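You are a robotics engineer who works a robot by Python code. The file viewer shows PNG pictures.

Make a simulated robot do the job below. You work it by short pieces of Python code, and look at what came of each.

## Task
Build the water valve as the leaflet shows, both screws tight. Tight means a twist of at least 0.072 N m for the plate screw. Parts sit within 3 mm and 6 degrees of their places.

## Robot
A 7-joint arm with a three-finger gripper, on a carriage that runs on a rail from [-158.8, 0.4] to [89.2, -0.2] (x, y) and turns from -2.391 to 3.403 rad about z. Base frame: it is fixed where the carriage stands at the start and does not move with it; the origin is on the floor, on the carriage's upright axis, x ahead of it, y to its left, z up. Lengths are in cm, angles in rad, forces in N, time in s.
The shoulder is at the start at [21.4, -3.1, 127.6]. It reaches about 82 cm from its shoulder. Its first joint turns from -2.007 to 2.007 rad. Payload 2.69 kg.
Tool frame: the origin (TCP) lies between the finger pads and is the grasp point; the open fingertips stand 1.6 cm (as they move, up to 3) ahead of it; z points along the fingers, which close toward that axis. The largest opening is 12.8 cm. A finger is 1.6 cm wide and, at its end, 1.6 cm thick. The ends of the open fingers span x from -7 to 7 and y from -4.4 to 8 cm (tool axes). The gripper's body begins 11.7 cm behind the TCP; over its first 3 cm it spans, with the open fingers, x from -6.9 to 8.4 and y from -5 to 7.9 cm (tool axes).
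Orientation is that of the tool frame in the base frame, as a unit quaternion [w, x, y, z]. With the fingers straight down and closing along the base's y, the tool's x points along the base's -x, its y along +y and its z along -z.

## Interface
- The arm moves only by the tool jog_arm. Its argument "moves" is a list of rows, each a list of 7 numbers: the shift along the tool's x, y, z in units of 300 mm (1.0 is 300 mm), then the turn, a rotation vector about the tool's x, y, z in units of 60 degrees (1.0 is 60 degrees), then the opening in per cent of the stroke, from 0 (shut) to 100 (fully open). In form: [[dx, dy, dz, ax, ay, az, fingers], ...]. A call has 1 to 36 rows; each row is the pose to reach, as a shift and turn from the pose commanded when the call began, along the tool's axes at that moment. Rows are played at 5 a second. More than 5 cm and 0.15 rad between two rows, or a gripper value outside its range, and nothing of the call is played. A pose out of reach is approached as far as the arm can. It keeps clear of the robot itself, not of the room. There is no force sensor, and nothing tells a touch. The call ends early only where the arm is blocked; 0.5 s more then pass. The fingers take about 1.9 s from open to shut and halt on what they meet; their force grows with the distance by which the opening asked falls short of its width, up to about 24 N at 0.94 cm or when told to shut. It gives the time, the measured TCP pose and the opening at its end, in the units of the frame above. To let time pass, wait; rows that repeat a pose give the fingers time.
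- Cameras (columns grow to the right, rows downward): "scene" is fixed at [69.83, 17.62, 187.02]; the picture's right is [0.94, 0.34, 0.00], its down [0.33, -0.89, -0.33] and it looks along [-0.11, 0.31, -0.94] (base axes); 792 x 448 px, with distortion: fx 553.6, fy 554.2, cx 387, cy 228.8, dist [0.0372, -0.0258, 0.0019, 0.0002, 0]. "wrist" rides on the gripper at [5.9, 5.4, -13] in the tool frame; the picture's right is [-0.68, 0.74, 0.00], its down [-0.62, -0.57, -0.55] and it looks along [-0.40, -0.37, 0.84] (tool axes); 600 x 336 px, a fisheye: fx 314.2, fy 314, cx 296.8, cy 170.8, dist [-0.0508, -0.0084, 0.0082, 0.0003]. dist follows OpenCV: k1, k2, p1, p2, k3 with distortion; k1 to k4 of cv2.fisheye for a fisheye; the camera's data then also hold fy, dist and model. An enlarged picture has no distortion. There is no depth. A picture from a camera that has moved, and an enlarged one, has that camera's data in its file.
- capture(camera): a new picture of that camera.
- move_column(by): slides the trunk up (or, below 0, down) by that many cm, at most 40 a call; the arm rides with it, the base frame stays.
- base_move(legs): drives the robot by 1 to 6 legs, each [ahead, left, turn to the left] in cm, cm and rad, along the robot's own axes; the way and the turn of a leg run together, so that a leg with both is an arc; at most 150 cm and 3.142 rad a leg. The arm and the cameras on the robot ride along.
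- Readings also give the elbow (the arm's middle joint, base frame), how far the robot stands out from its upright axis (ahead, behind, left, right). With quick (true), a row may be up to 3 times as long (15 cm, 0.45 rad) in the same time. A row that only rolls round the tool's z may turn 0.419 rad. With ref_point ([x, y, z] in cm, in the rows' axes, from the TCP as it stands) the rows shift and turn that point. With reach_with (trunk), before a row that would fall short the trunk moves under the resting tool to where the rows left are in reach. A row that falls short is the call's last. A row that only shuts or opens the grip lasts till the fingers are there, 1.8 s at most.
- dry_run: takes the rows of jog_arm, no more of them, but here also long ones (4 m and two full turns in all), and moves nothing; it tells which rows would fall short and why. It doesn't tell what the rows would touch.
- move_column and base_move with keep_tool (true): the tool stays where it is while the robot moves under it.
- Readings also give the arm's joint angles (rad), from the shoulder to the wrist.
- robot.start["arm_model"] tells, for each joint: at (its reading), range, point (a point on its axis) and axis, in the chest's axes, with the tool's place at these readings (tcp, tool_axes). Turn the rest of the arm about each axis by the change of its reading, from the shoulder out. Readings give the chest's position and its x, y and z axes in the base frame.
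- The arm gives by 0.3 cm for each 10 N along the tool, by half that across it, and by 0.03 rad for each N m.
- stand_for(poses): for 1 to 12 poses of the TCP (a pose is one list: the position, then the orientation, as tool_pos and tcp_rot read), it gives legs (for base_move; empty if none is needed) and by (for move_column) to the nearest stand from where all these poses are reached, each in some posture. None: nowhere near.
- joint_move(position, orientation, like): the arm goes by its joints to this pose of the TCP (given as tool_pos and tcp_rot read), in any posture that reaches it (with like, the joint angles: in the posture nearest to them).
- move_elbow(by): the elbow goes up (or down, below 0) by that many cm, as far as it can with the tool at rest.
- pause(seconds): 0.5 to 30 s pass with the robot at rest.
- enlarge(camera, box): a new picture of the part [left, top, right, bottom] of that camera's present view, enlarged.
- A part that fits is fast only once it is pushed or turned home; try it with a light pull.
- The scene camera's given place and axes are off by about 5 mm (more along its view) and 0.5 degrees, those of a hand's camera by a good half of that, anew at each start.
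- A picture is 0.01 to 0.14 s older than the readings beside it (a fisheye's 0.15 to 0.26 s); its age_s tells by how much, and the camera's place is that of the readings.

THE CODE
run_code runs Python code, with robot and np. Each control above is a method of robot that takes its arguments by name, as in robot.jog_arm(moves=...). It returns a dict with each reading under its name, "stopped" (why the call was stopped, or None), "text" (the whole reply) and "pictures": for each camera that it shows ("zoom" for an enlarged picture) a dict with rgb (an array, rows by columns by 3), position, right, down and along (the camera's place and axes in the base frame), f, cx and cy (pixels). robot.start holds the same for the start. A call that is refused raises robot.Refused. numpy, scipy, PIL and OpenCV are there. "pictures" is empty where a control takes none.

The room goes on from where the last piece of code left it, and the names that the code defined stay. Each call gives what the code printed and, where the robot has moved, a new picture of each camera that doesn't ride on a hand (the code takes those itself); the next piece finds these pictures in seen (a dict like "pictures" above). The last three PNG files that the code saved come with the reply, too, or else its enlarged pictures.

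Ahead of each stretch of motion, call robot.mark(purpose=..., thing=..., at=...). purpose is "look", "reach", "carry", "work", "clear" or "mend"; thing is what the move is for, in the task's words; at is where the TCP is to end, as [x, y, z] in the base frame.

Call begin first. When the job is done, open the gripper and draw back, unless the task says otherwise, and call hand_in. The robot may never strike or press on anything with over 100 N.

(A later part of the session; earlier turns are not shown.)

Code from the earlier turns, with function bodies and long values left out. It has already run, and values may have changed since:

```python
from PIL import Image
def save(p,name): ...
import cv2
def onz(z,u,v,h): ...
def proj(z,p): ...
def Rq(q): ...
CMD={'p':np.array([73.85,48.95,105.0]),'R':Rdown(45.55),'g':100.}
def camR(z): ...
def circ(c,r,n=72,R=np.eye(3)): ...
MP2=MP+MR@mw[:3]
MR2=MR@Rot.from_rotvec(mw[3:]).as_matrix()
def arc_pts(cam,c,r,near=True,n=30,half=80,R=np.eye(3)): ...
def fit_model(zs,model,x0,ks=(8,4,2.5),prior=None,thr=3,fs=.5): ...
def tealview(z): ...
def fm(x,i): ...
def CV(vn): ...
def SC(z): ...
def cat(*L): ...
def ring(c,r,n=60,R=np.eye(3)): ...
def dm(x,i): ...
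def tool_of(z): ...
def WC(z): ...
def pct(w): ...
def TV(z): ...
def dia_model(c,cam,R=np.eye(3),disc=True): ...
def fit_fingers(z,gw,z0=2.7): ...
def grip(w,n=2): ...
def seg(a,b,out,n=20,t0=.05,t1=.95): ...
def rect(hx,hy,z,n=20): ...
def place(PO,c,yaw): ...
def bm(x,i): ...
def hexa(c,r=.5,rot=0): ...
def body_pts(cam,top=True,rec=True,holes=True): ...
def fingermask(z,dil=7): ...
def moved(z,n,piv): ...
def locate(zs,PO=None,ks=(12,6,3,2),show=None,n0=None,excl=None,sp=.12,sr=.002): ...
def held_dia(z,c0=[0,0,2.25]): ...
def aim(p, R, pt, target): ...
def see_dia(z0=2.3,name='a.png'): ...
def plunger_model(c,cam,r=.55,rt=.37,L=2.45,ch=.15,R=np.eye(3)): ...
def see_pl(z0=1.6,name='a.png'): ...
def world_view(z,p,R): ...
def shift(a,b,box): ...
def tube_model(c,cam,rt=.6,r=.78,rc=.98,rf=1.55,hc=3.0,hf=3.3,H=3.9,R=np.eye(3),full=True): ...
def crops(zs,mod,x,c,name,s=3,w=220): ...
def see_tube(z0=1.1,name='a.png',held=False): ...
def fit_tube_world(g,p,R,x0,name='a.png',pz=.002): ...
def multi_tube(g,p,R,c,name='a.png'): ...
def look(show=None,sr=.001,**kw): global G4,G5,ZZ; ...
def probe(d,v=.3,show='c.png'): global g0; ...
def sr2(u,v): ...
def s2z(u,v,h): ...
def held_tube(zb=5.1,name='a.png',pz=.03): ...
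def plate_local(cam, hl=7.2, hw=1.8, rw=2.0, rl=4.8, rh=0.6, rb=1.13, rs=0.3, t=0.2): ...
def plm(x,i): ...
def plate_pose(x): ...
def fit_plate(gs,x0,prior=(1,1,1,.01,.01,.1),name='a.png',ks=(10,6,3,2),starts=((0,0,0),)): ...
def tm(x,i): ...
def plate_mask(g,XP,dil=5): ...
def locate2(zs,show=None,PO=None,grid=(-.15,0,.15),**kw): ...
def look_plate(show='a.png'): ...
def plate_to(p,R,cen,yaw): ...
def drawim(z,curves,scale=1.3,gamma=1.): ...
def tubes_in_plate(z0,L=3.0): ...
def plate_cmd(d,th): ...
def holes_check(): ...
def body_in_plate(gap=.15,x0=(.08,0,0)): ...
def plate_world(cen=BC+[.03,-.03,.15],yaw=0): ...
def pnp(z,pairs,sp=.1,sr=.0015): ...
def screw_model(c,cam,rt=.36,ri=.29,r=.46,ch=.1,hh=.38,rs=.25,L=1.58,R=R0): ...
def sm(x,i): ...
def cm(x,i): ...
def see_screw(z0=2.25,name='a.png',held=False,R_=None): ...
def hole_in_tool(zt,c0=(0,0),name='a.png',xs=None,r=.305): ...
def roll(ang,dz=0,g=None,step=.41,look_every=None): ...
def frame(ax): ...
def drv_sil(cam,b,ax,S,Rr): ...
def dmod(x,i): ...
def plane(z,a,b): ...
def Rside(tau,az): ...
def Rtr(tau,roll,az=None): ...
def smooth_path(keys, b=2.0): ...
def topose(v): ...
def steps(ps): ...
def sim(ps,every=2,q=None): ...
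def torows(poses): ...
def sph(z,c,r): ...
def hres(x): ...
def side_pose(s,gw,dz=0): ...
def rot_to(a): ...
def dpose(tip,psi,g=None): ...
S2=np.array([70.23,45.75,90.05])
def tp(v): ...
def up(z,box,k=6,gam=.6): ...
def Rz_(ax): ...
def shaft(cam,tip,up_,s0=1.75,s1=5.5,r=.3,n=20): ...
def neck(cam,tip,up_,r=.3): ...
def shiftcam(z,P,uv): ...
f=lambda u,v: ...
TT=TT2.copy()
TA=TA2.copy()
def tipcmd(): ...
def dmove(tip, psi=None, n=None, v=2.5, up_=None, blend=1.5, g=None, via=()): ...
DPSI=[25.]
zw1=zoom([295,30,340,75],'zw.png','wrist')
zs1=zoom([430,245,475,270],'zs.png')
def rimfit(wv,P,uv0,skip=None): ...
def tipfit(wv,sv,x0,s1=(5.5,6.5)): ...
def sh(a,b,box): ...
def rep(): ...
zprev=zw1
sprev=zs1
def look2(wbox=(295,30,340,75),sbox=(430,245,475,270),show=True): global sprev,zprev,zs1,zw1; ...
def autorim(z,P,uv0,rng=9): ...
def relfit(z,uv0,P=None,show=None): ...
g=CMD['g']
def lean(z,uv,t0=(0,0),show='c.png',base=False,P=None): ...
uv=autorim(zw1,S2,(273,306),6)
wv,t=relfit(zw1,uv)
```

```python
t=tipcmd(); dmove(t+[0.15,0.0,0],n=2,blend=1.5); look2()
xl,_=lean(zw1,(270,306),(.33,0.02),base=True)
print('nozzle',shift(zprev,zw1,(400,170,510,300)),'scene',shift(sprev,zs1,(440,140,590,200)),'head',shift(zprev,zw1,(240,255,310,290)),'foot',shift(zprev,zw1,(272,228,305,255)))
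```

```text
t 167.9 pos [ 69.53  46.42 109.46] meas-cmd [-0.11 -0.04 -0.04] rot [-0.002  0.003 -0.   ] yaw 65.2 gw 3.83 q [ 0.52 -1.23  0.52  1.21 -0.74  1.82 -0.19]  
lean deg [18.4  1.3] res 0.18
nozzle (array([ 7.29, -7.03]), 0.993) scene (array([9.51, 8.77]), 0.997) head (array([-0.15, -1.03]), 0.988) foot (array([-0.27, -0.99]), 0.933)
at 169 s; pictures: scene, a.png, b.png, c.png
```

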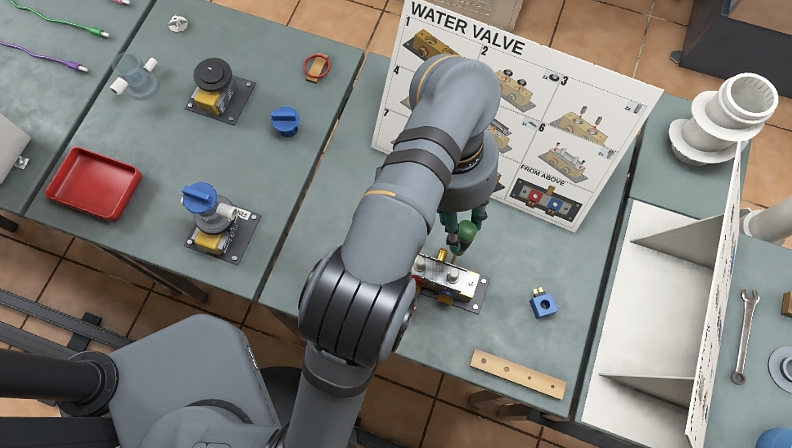

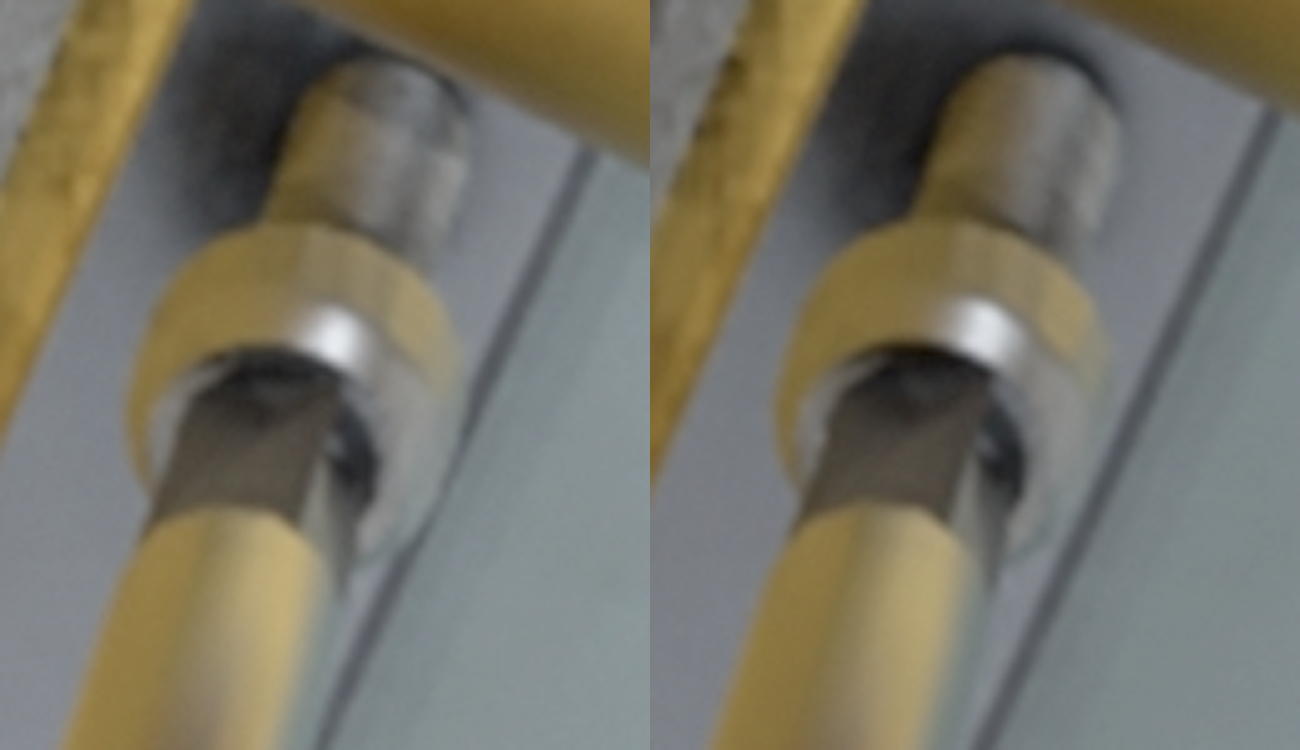

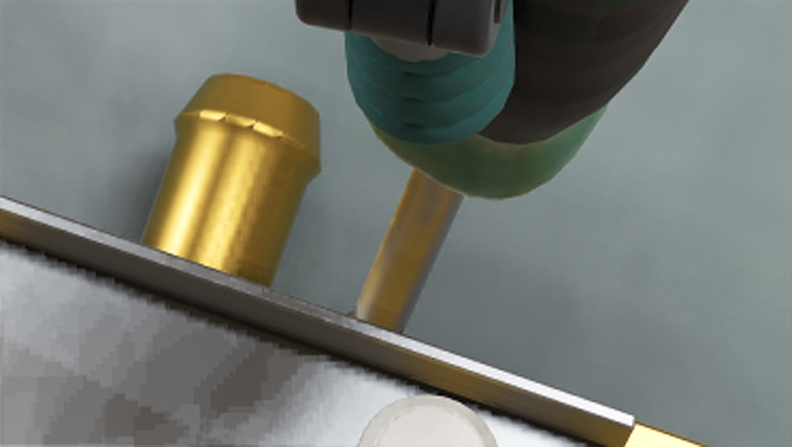

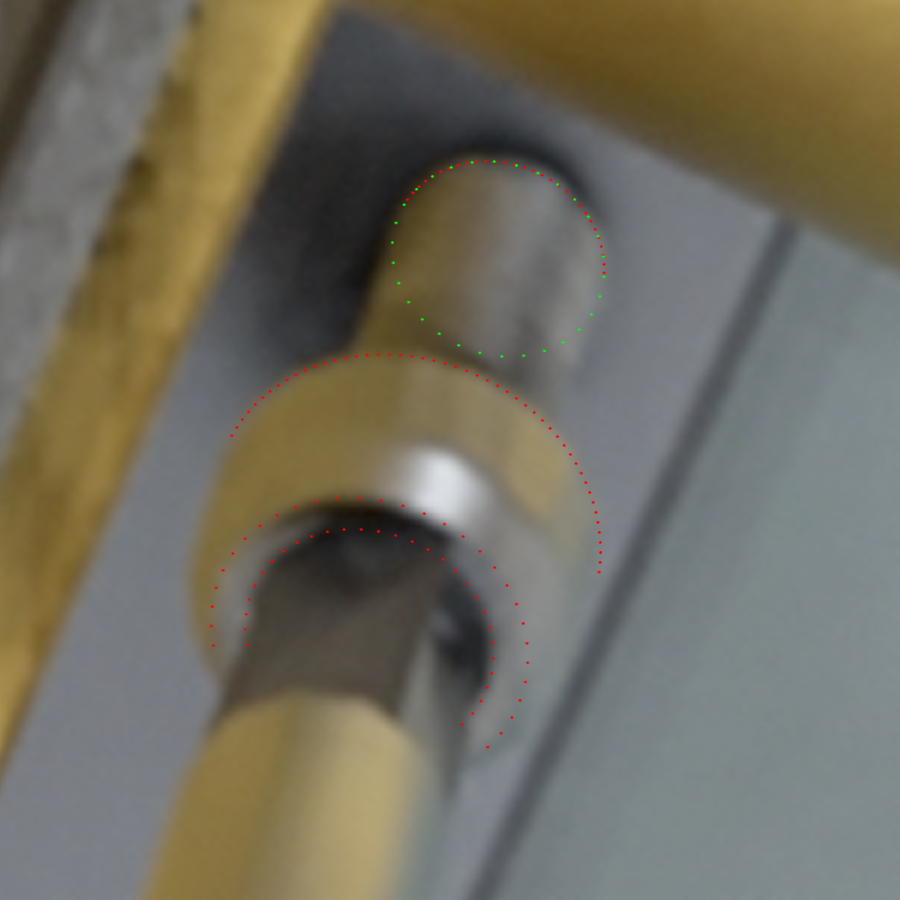

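```python
robot.mark(purpose='work',thing='second screw (slide it along the ledge with the screwdriver tip)',at=[float(a) for a in CMD['p']+[5.9,.25,0]])
t=tipcmd(); dmove(t+[1.5,0.08,0],n=9,blend=2.5); look2(sbox=(440,250,485,275))
def ledge(z,wv,xc):
    # y of the ledge's dark edge line in this view's frame
    ys=np.arange(45.9,46.9,.01); G=z['rgb'].mean(2).astype(np.float32); prof=[]
    for y in ys:
        uv=proj(wv,np.c_[np.linspace(xc-1.6,xc-.7,30),np.full(30,y),np.full(30,88.63)]).astype(np.float32)
        prof.append(cv2.remap(G,uv[:,0:1],uv[:,1:2],cv2.INTER_LINEAR).mean())
    from scipy.ndimage import gaussian_filter1d as gf
    d=gf(np.array(prof),2,order=1); return ys[d.argmin()]
def state(t0=(.33,.02),uv=(270,305),base=True):
    P=np.r_[tipcmd()[:2]-[.05,.05],S2[2]]
    xl,wv=lean(zw1,uv,t0,base=base,P=P); ye=ledge(zw1,wv,P[0])
    c=np.r_[xl[:2],P[2]]; b=c-Rz_([xl[2],xl[3],1])[:,2]*1.42
    print('head x~%.2f; from ledge edge: head %.2f foot %.2f'%(c[0],ye-c[1],ye-b[1]),'foot x~%.2f'%b[0]); return xl,wv,ye
state(); print('head',shift(zprev,zw1,(240,255,310,290)),'foot',shift(zprev,zw1,(272,228,305,255)),'neck',shift(zprev,zw1,(250,310,285,335)))
```

```text
t 171.1 pos [ 71.05  46.53 109.38] meas-cmd [-0.09 -0.01 -0.12] rot [-0.003  0.002 -0.   ] yaw 65.2 gw 3.83 q [ 0.52 -1.19  0.52  1.19 -0.75  1.82 -0.22]  
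lean deg [19.1  1.7] res 0.16
head x~72.36; from ledge edge: head 0.43 foot 0.46 foot x~71.89
head (array([ 0.58, -1.74]), 0.954) foot (array([ 0.96, -1.79]), 0.972) neck (array([ 233.78, -129.82]), 0.837)
at 172 s; pictures: scene, a.png, b.png, c.png
```

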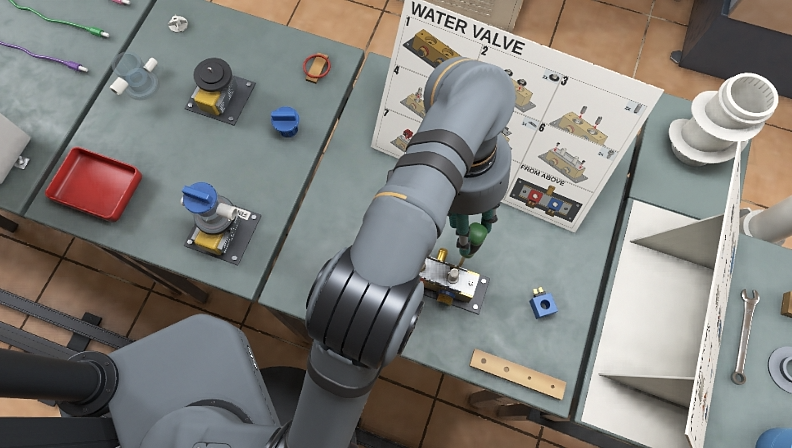

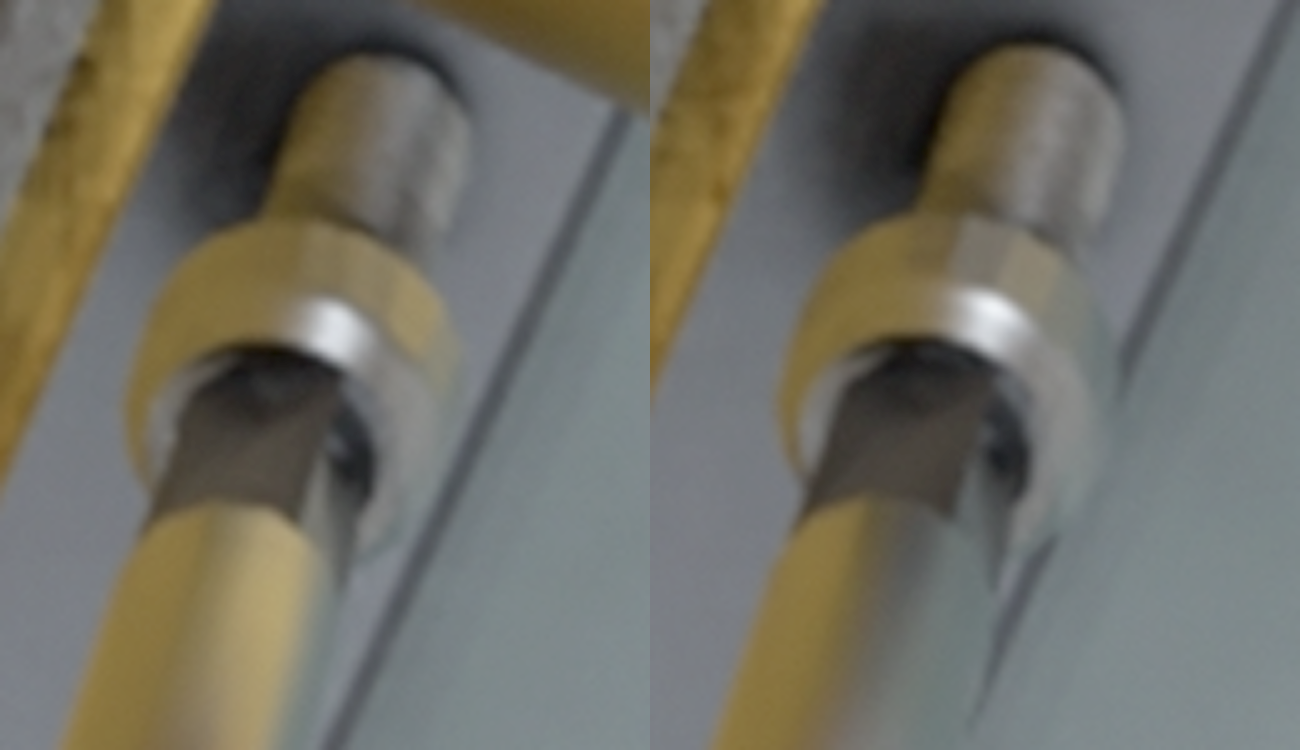

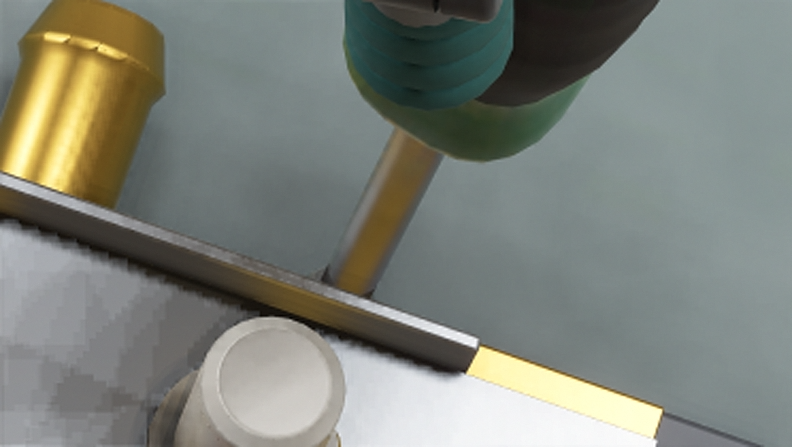

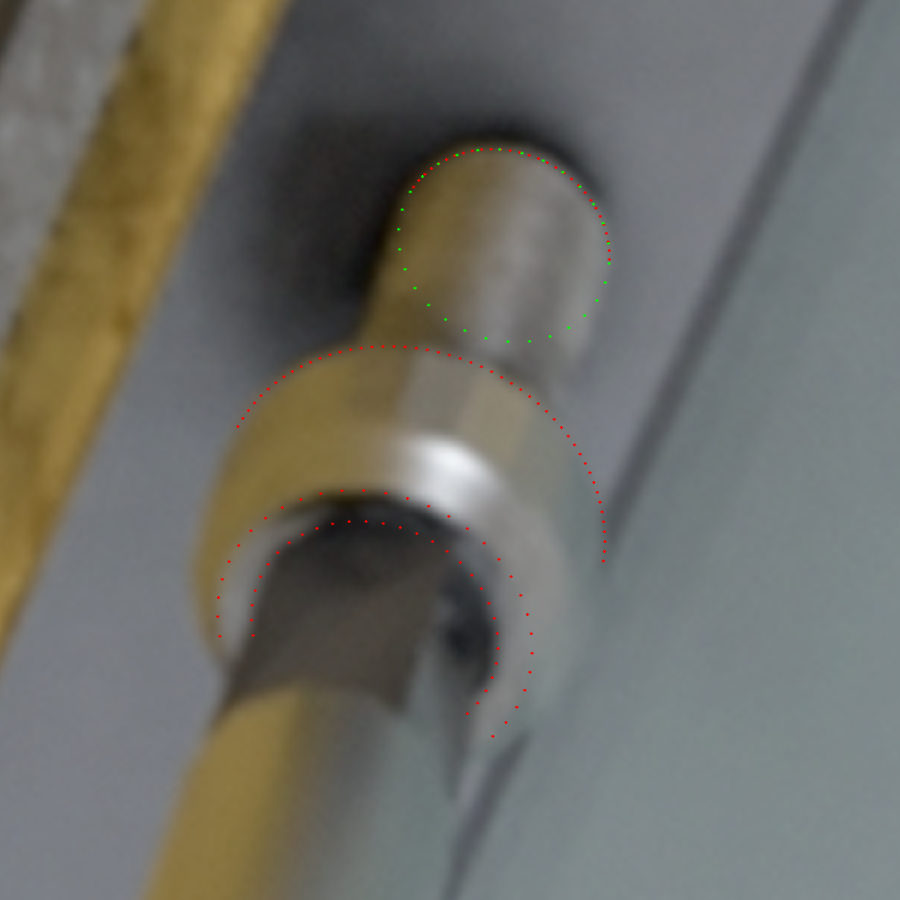

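```python
t=tipcmd(); dmove(t+[2.6,0.0,0],n=14,blend=2.5); look2(sbox=(452,255,497,280))
state(); print('head',shift(zprev,zw1,(240,255,310,290)),'foot',shift(zprev,zw1,(272,228,305,255)))
save(zw1,'b.png')
```

```text
t 177.3 pos [ 73.67  46.64 109.43] meas-cmd [-0.07  0.1  -0.07] rot [-0.003  0.002 -0.   ] yaw 65.2 gw 3.83 q [ 0.52 -1.13  0.54  1.16 -0.75  1.82 -0.29]  
lean deg [21.   2.6] res 0.19
head x~74.93; from ledge edge: head 0.38 foot 0.45 foot x~74.42
head (array([ 0.1, -2. ]), 0.971) foot (array([-0.15, -5.6 ]), 0.934)
at 178 s; pictures: scene, a.png, c.png, b.png
```

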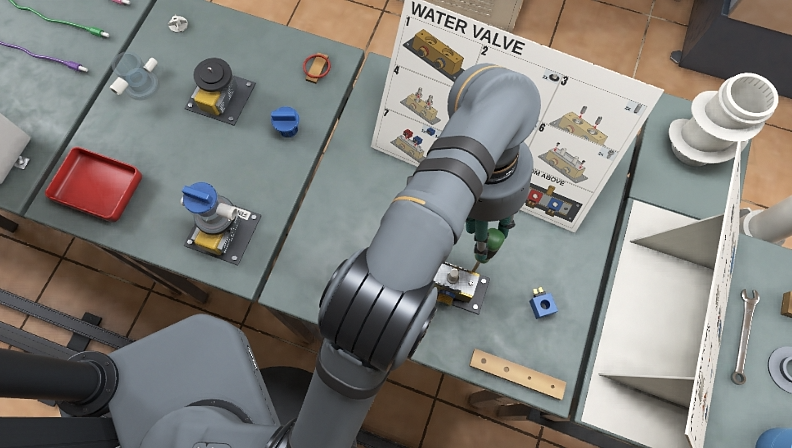

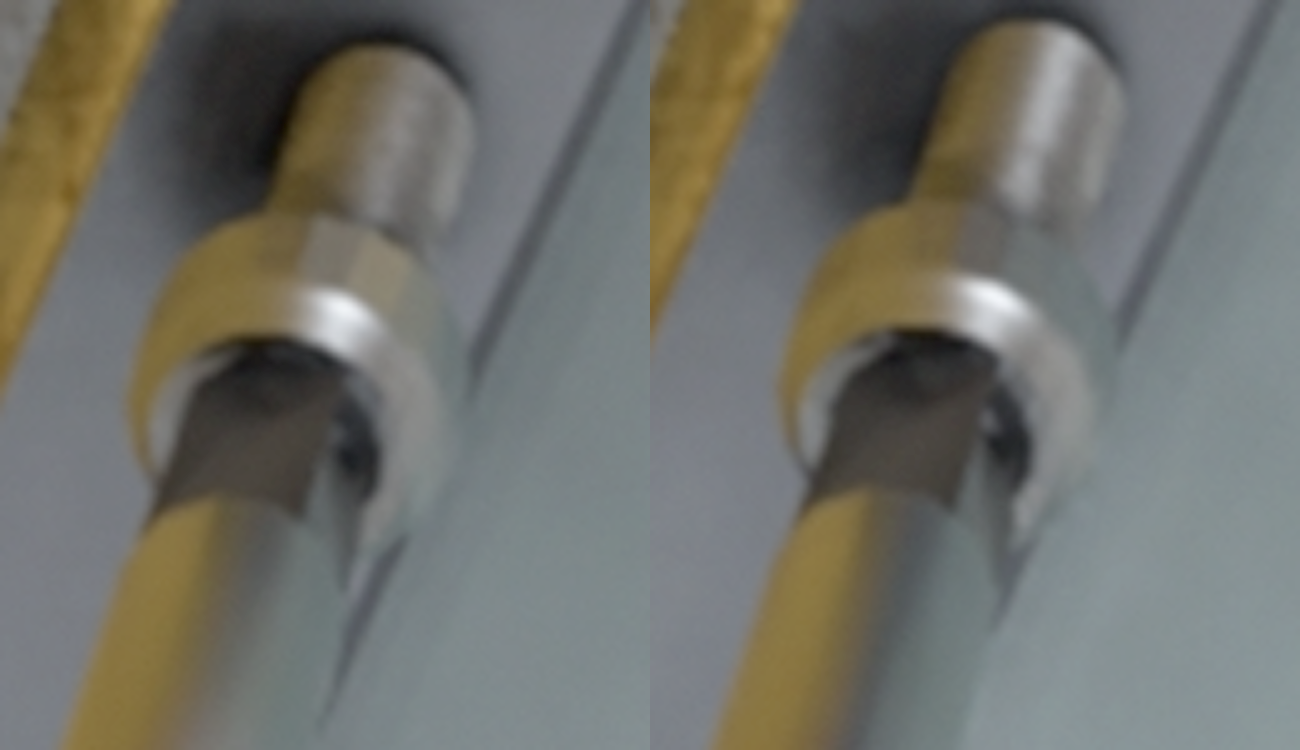

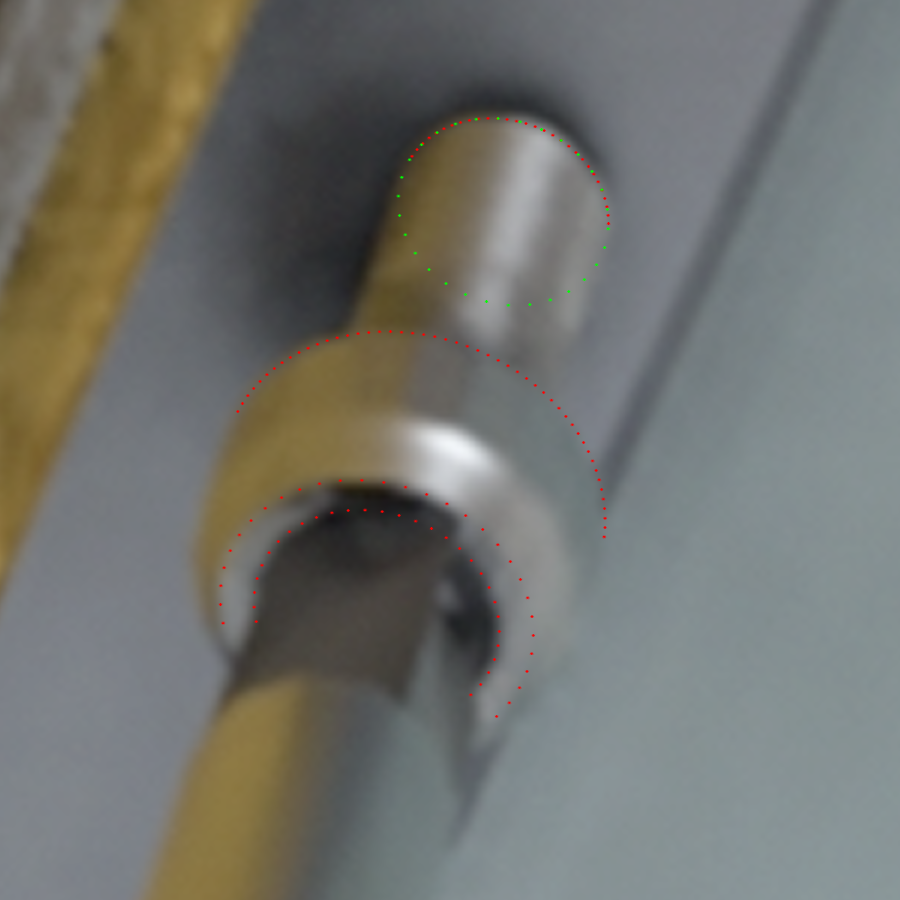

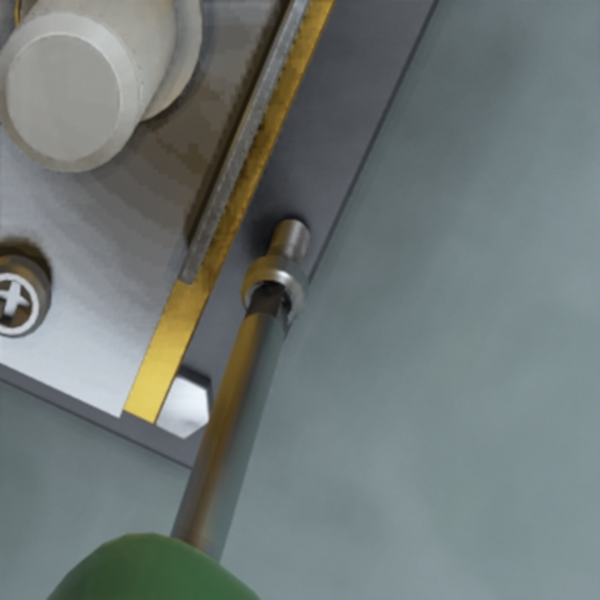

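```python
xl,wv,ye=state()
for nm,uv,h in (('corner',(153.5,422.5),93.08),('hex',(181,374),88.92),('hex',(207,390),88.92),('hex',(210,422),88.92),('hex',(187,438),88.92),('hex',(160,425),88.92),('plate end',(120,416),93.23),('screw1',(10,300),94.05),('base end',(170,456),88.63),('edge',(400,65),88.63),('edge',(330,235),88.63)):
    print(nm,onz(wv,*uv,h).round(2))
print(ye,xl, tipcmd())
Image.fromarray(up(zw1,(110,340,250,480),6,.7)).save('a.png')
```

```text
lean deg [21.   2.6] res 0.19
head x~74.93; from ledge edge: head 0.38 foot 0.45 foot x~74.42
corner [75.91 45.02 93.08]
hex [76.8  45.17 88.92]
hex [76.85 45.6  88.92]
hex [77.27 45.83 88.92]
hex [77.64 45.62 88.92]
hex [77.63 45.18 88.92]
plate end [75.95 44.59 93.23]
screw1 [74.87 42.84 94.05]
base end [78.12 45.5  88.63]
edge [71.87 46.23 88.63]
edge [74.22 46.32 88.63]
46.269999999999925 [74.927 45.885  0.384  0.046] [75.013 45.942 89.988]
at 178 s; pictures: c.png, a.png
```

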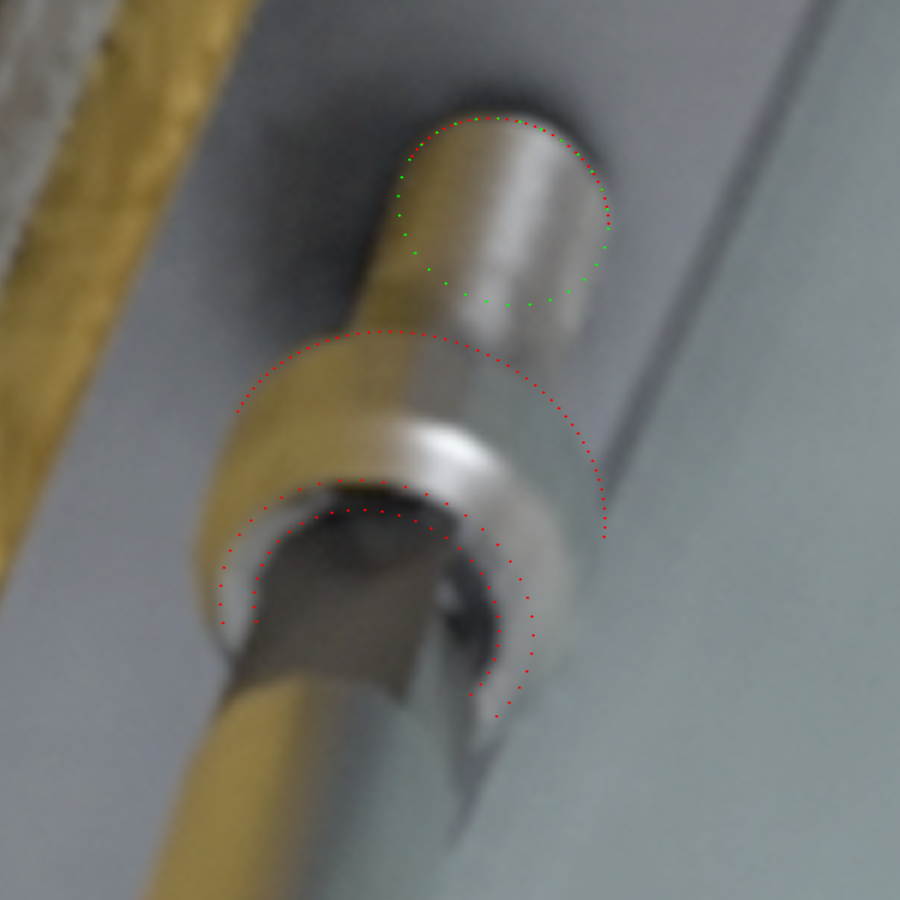

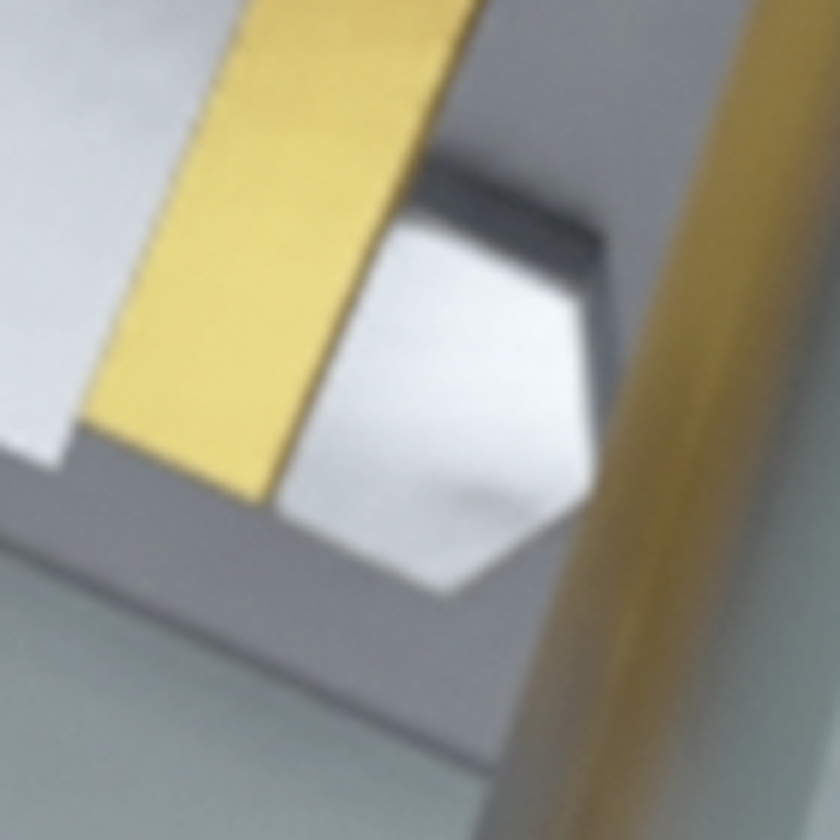

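```python
t=tipcmd(); dmove(t+[2.05,0.11,0],n=12,blend=2.5); look2(sbox=(462,260,507,285))
xl,wv,ye=state((.38,.05),(271,302)); print('head',shift(zprev,zw1,(240,255,310,290)),'foot',shift(zprev,zw1,(272,222,305,250)))
save(zw1,'b.png')
```

```text
t 183.2 pos [ 75.74  46.73 109.43] meas-cmd [-0.05  0.08 -0.07] rot [-0.003  0.002 -0.   ] yaw 65.2 gw 3.83 q [ 0.52 -1.07  0.56  1.14 -0.76  1.83 -0.34]  
lean deg [21.3  2.7] res 0.23
head x~77.00; from ledge edge: head 0.35 foot 0.41 foot x~76.48
head (array([ 2.97, -0.63]), 0.79) foot (array([ 0.54, -2.04]), 0.98)
at 184 s; pictures: scene, a.png, c.png, b.png
```

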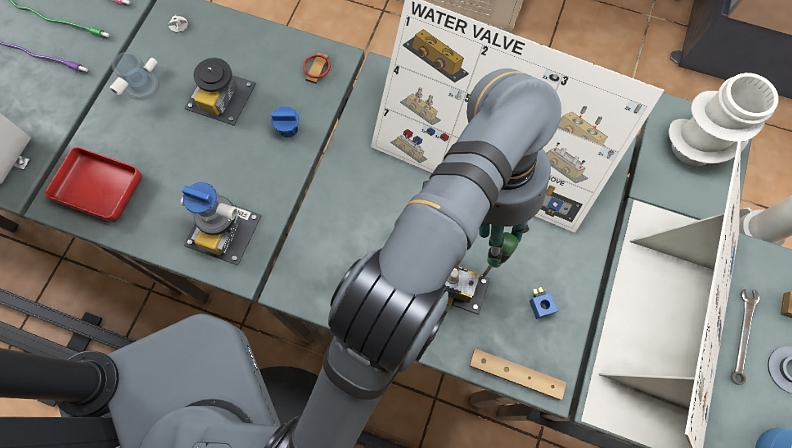

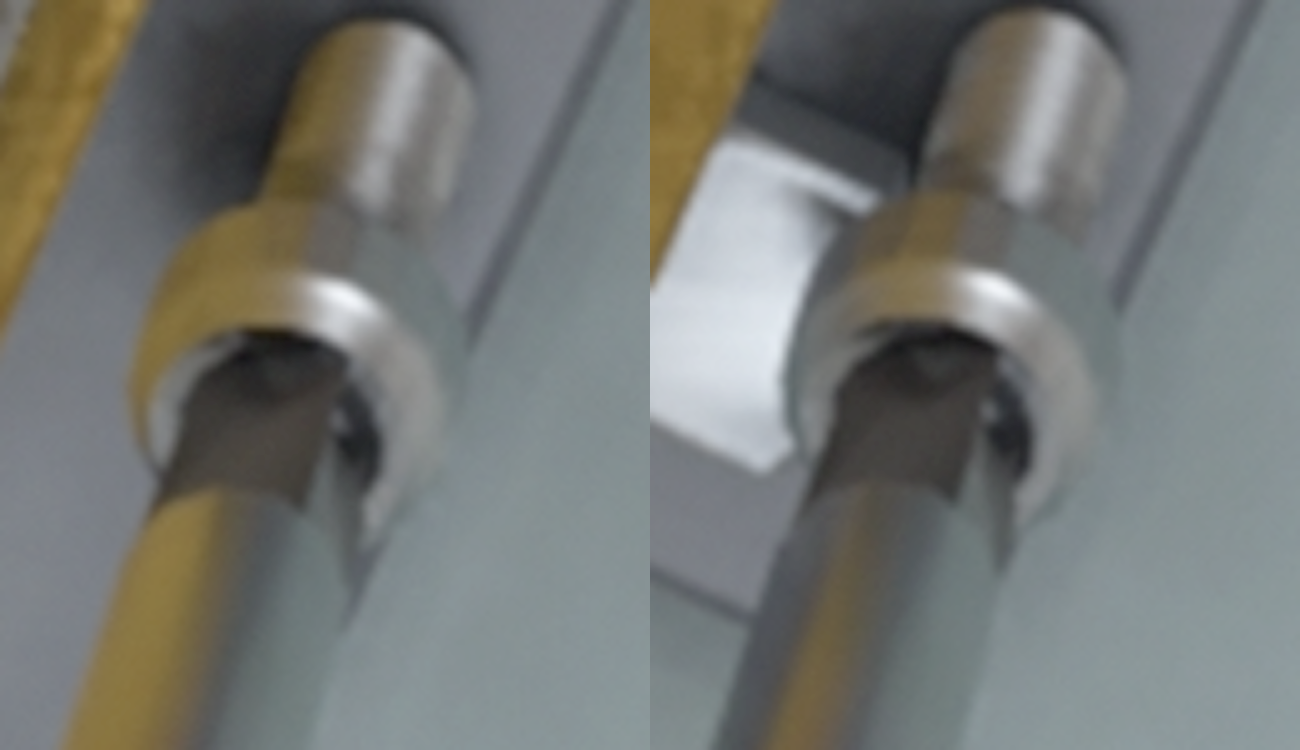

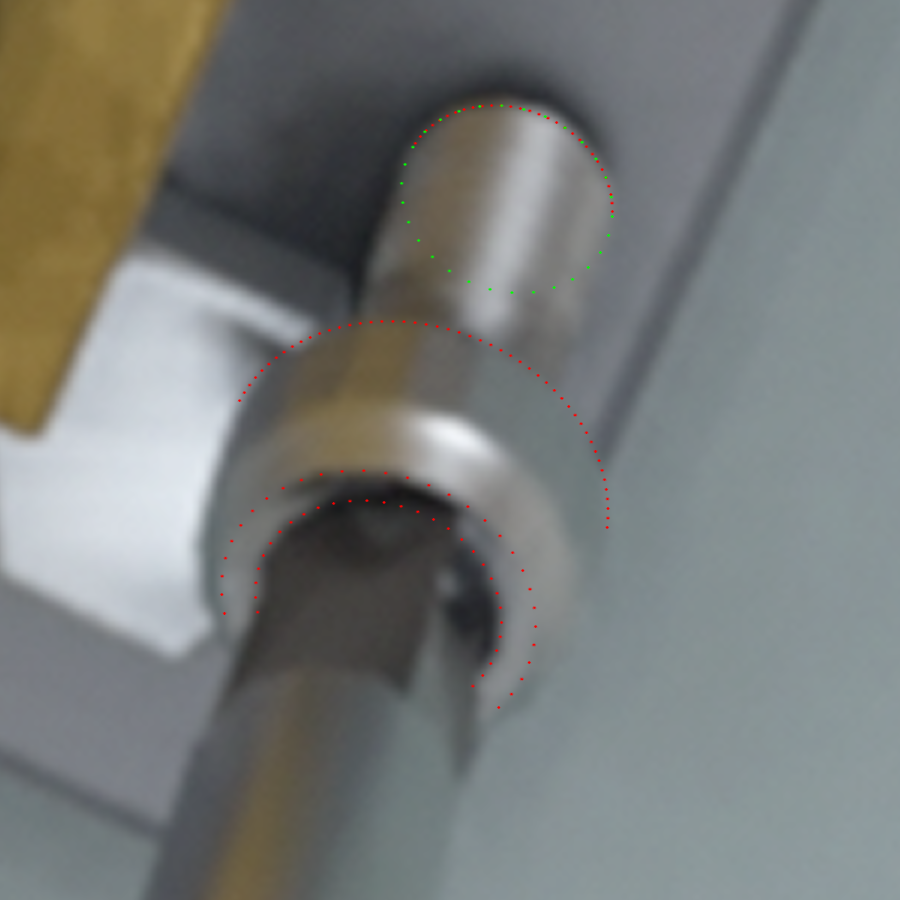

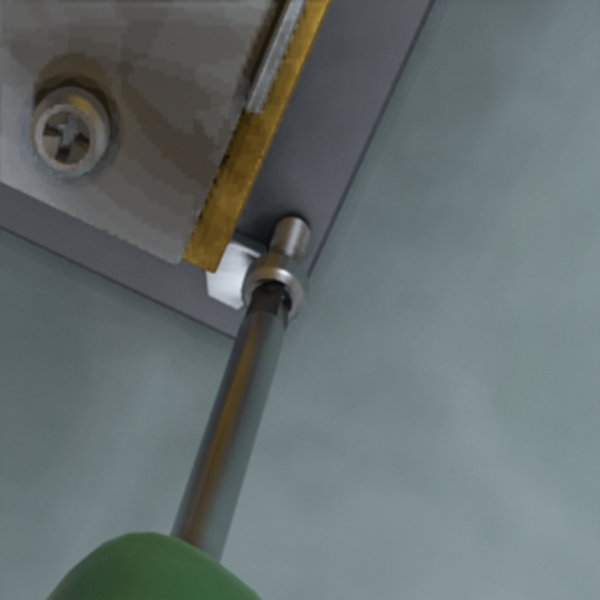

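```python
t=tipcmd(); dmove(t+[-.42,-.04,0],n=5,blend=2); look2(sbox=(462,260,507,285))
xl,wv,ye=state((.1,.02),(274,302),base=False)
```

```text
t 187.8 pos [ 75.27  46.69 109.38] meas-cmd [-0.1   0.08 -0.12] rot [-0.002  0.001 -0.   ] yaw 65.2 gw 3.83 q [ 0.52 -1.09  0.55  1.15 -0.76  1.82 -0.33]  
lean deg [-9.5  1.4] res 0.17
head x~76.56; from ledge edge: head 0.36 foot 0.39 foot x~76.80
at 188 s; pictures: scene, a.png, b.png, c.png
```

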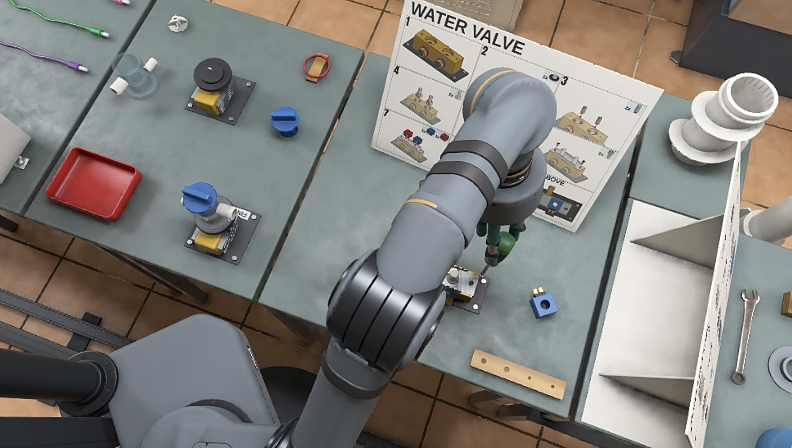

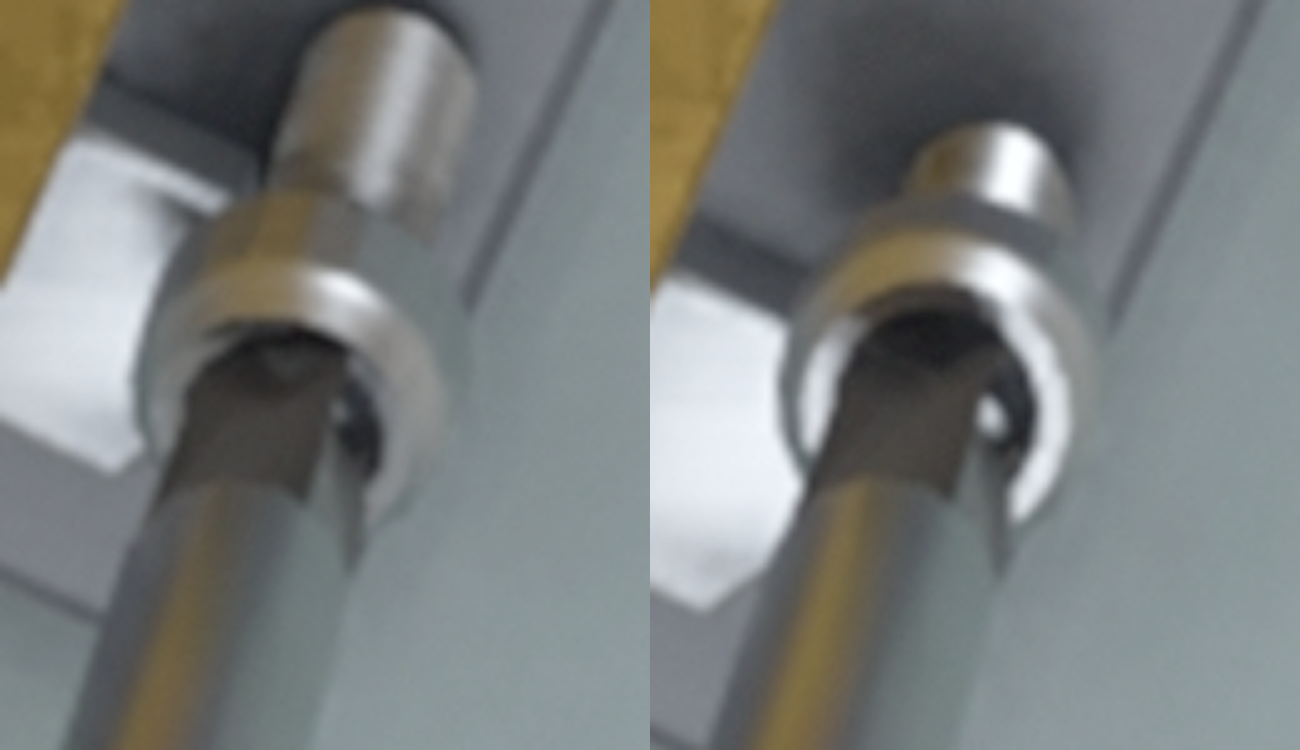

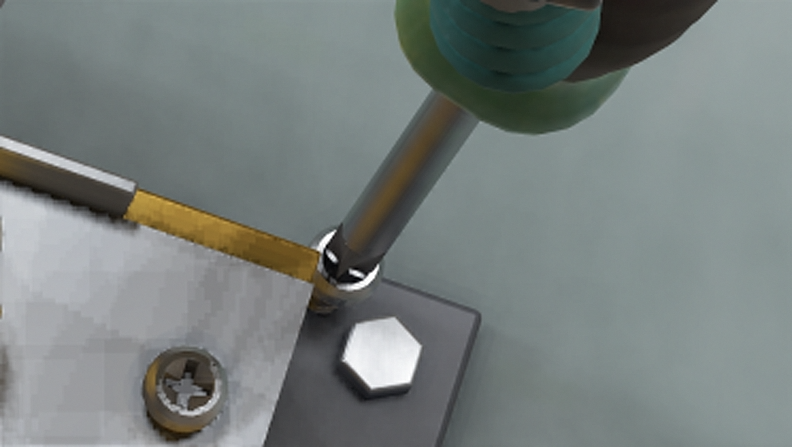

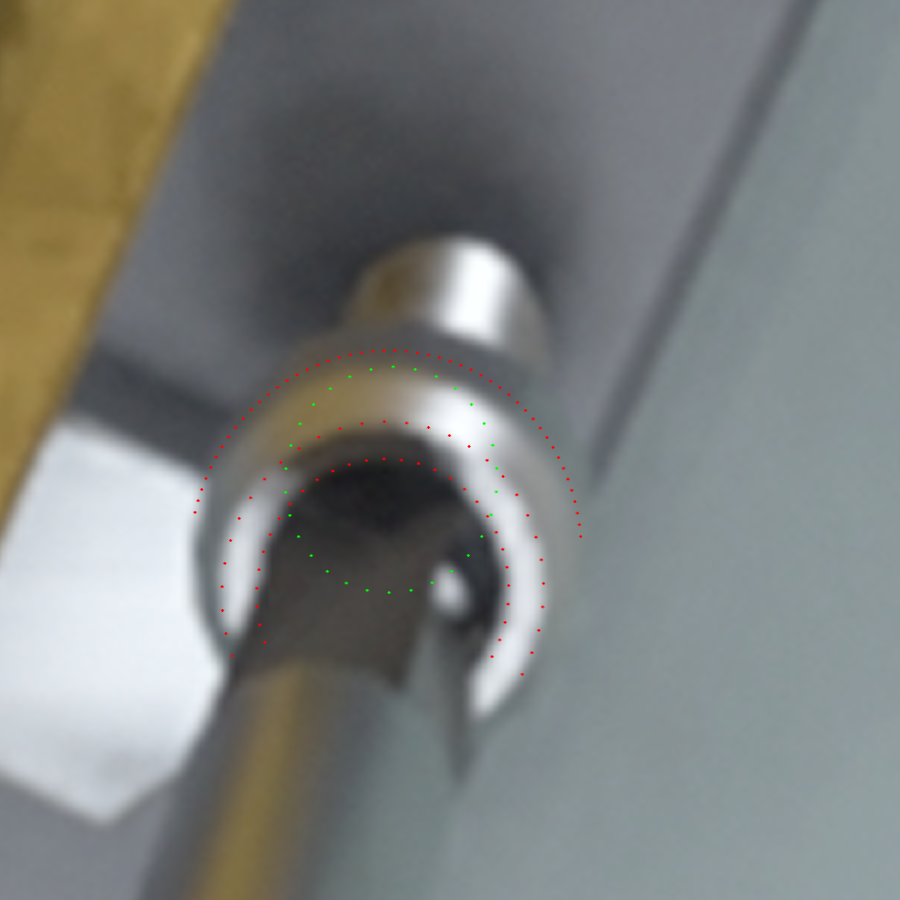

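```python
xl,wv,ye=state((.06,.02),(272,298),base=True)
```

```text
lean deg [-2.3  0.6] res 0.18
head x~76.60; from ledge edge: head 0.37 foot 0.38 foot x~76.65
at 188 s; pictures: c.png
```

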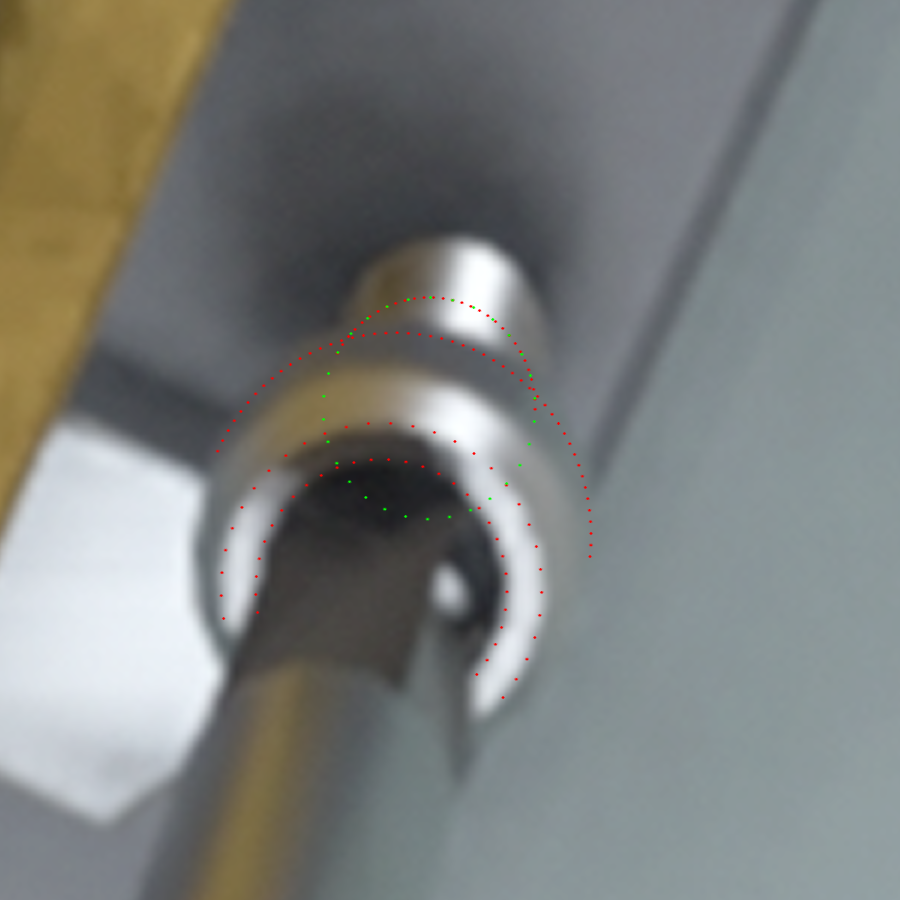

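```python
robot.mark(purpose='clear',thing='second screw',at=[float(a) for a in CMD['p']+[-.1,0,1.5]])
t=tipcmd(); g=CMD['g']
dmove(t+[-.08,-.02,1.5],n=3,blend=1.5,via=[(2,np.r_[t+[-.08,-.02,0],DPSI[0],0,0,0,g]),(5,np.r_[t+[-.08,-.02,.45],DPSI[0],0,0,0,g])]); look2(sbox=(462,260,507,285))
```

```text
t 191.1 pos [ 75.32  46.64 110.96] meas-cmd [ 0.03  0.05 -0.04] rot [-0.002  0.001 -0.   ] yaw 65.2 gw 3.83 q [ 0.48 -1.04  0.53  1.12 -0.79  1.88 -0.37]
at 192 s; pictures: scene, a.png, b.png
```

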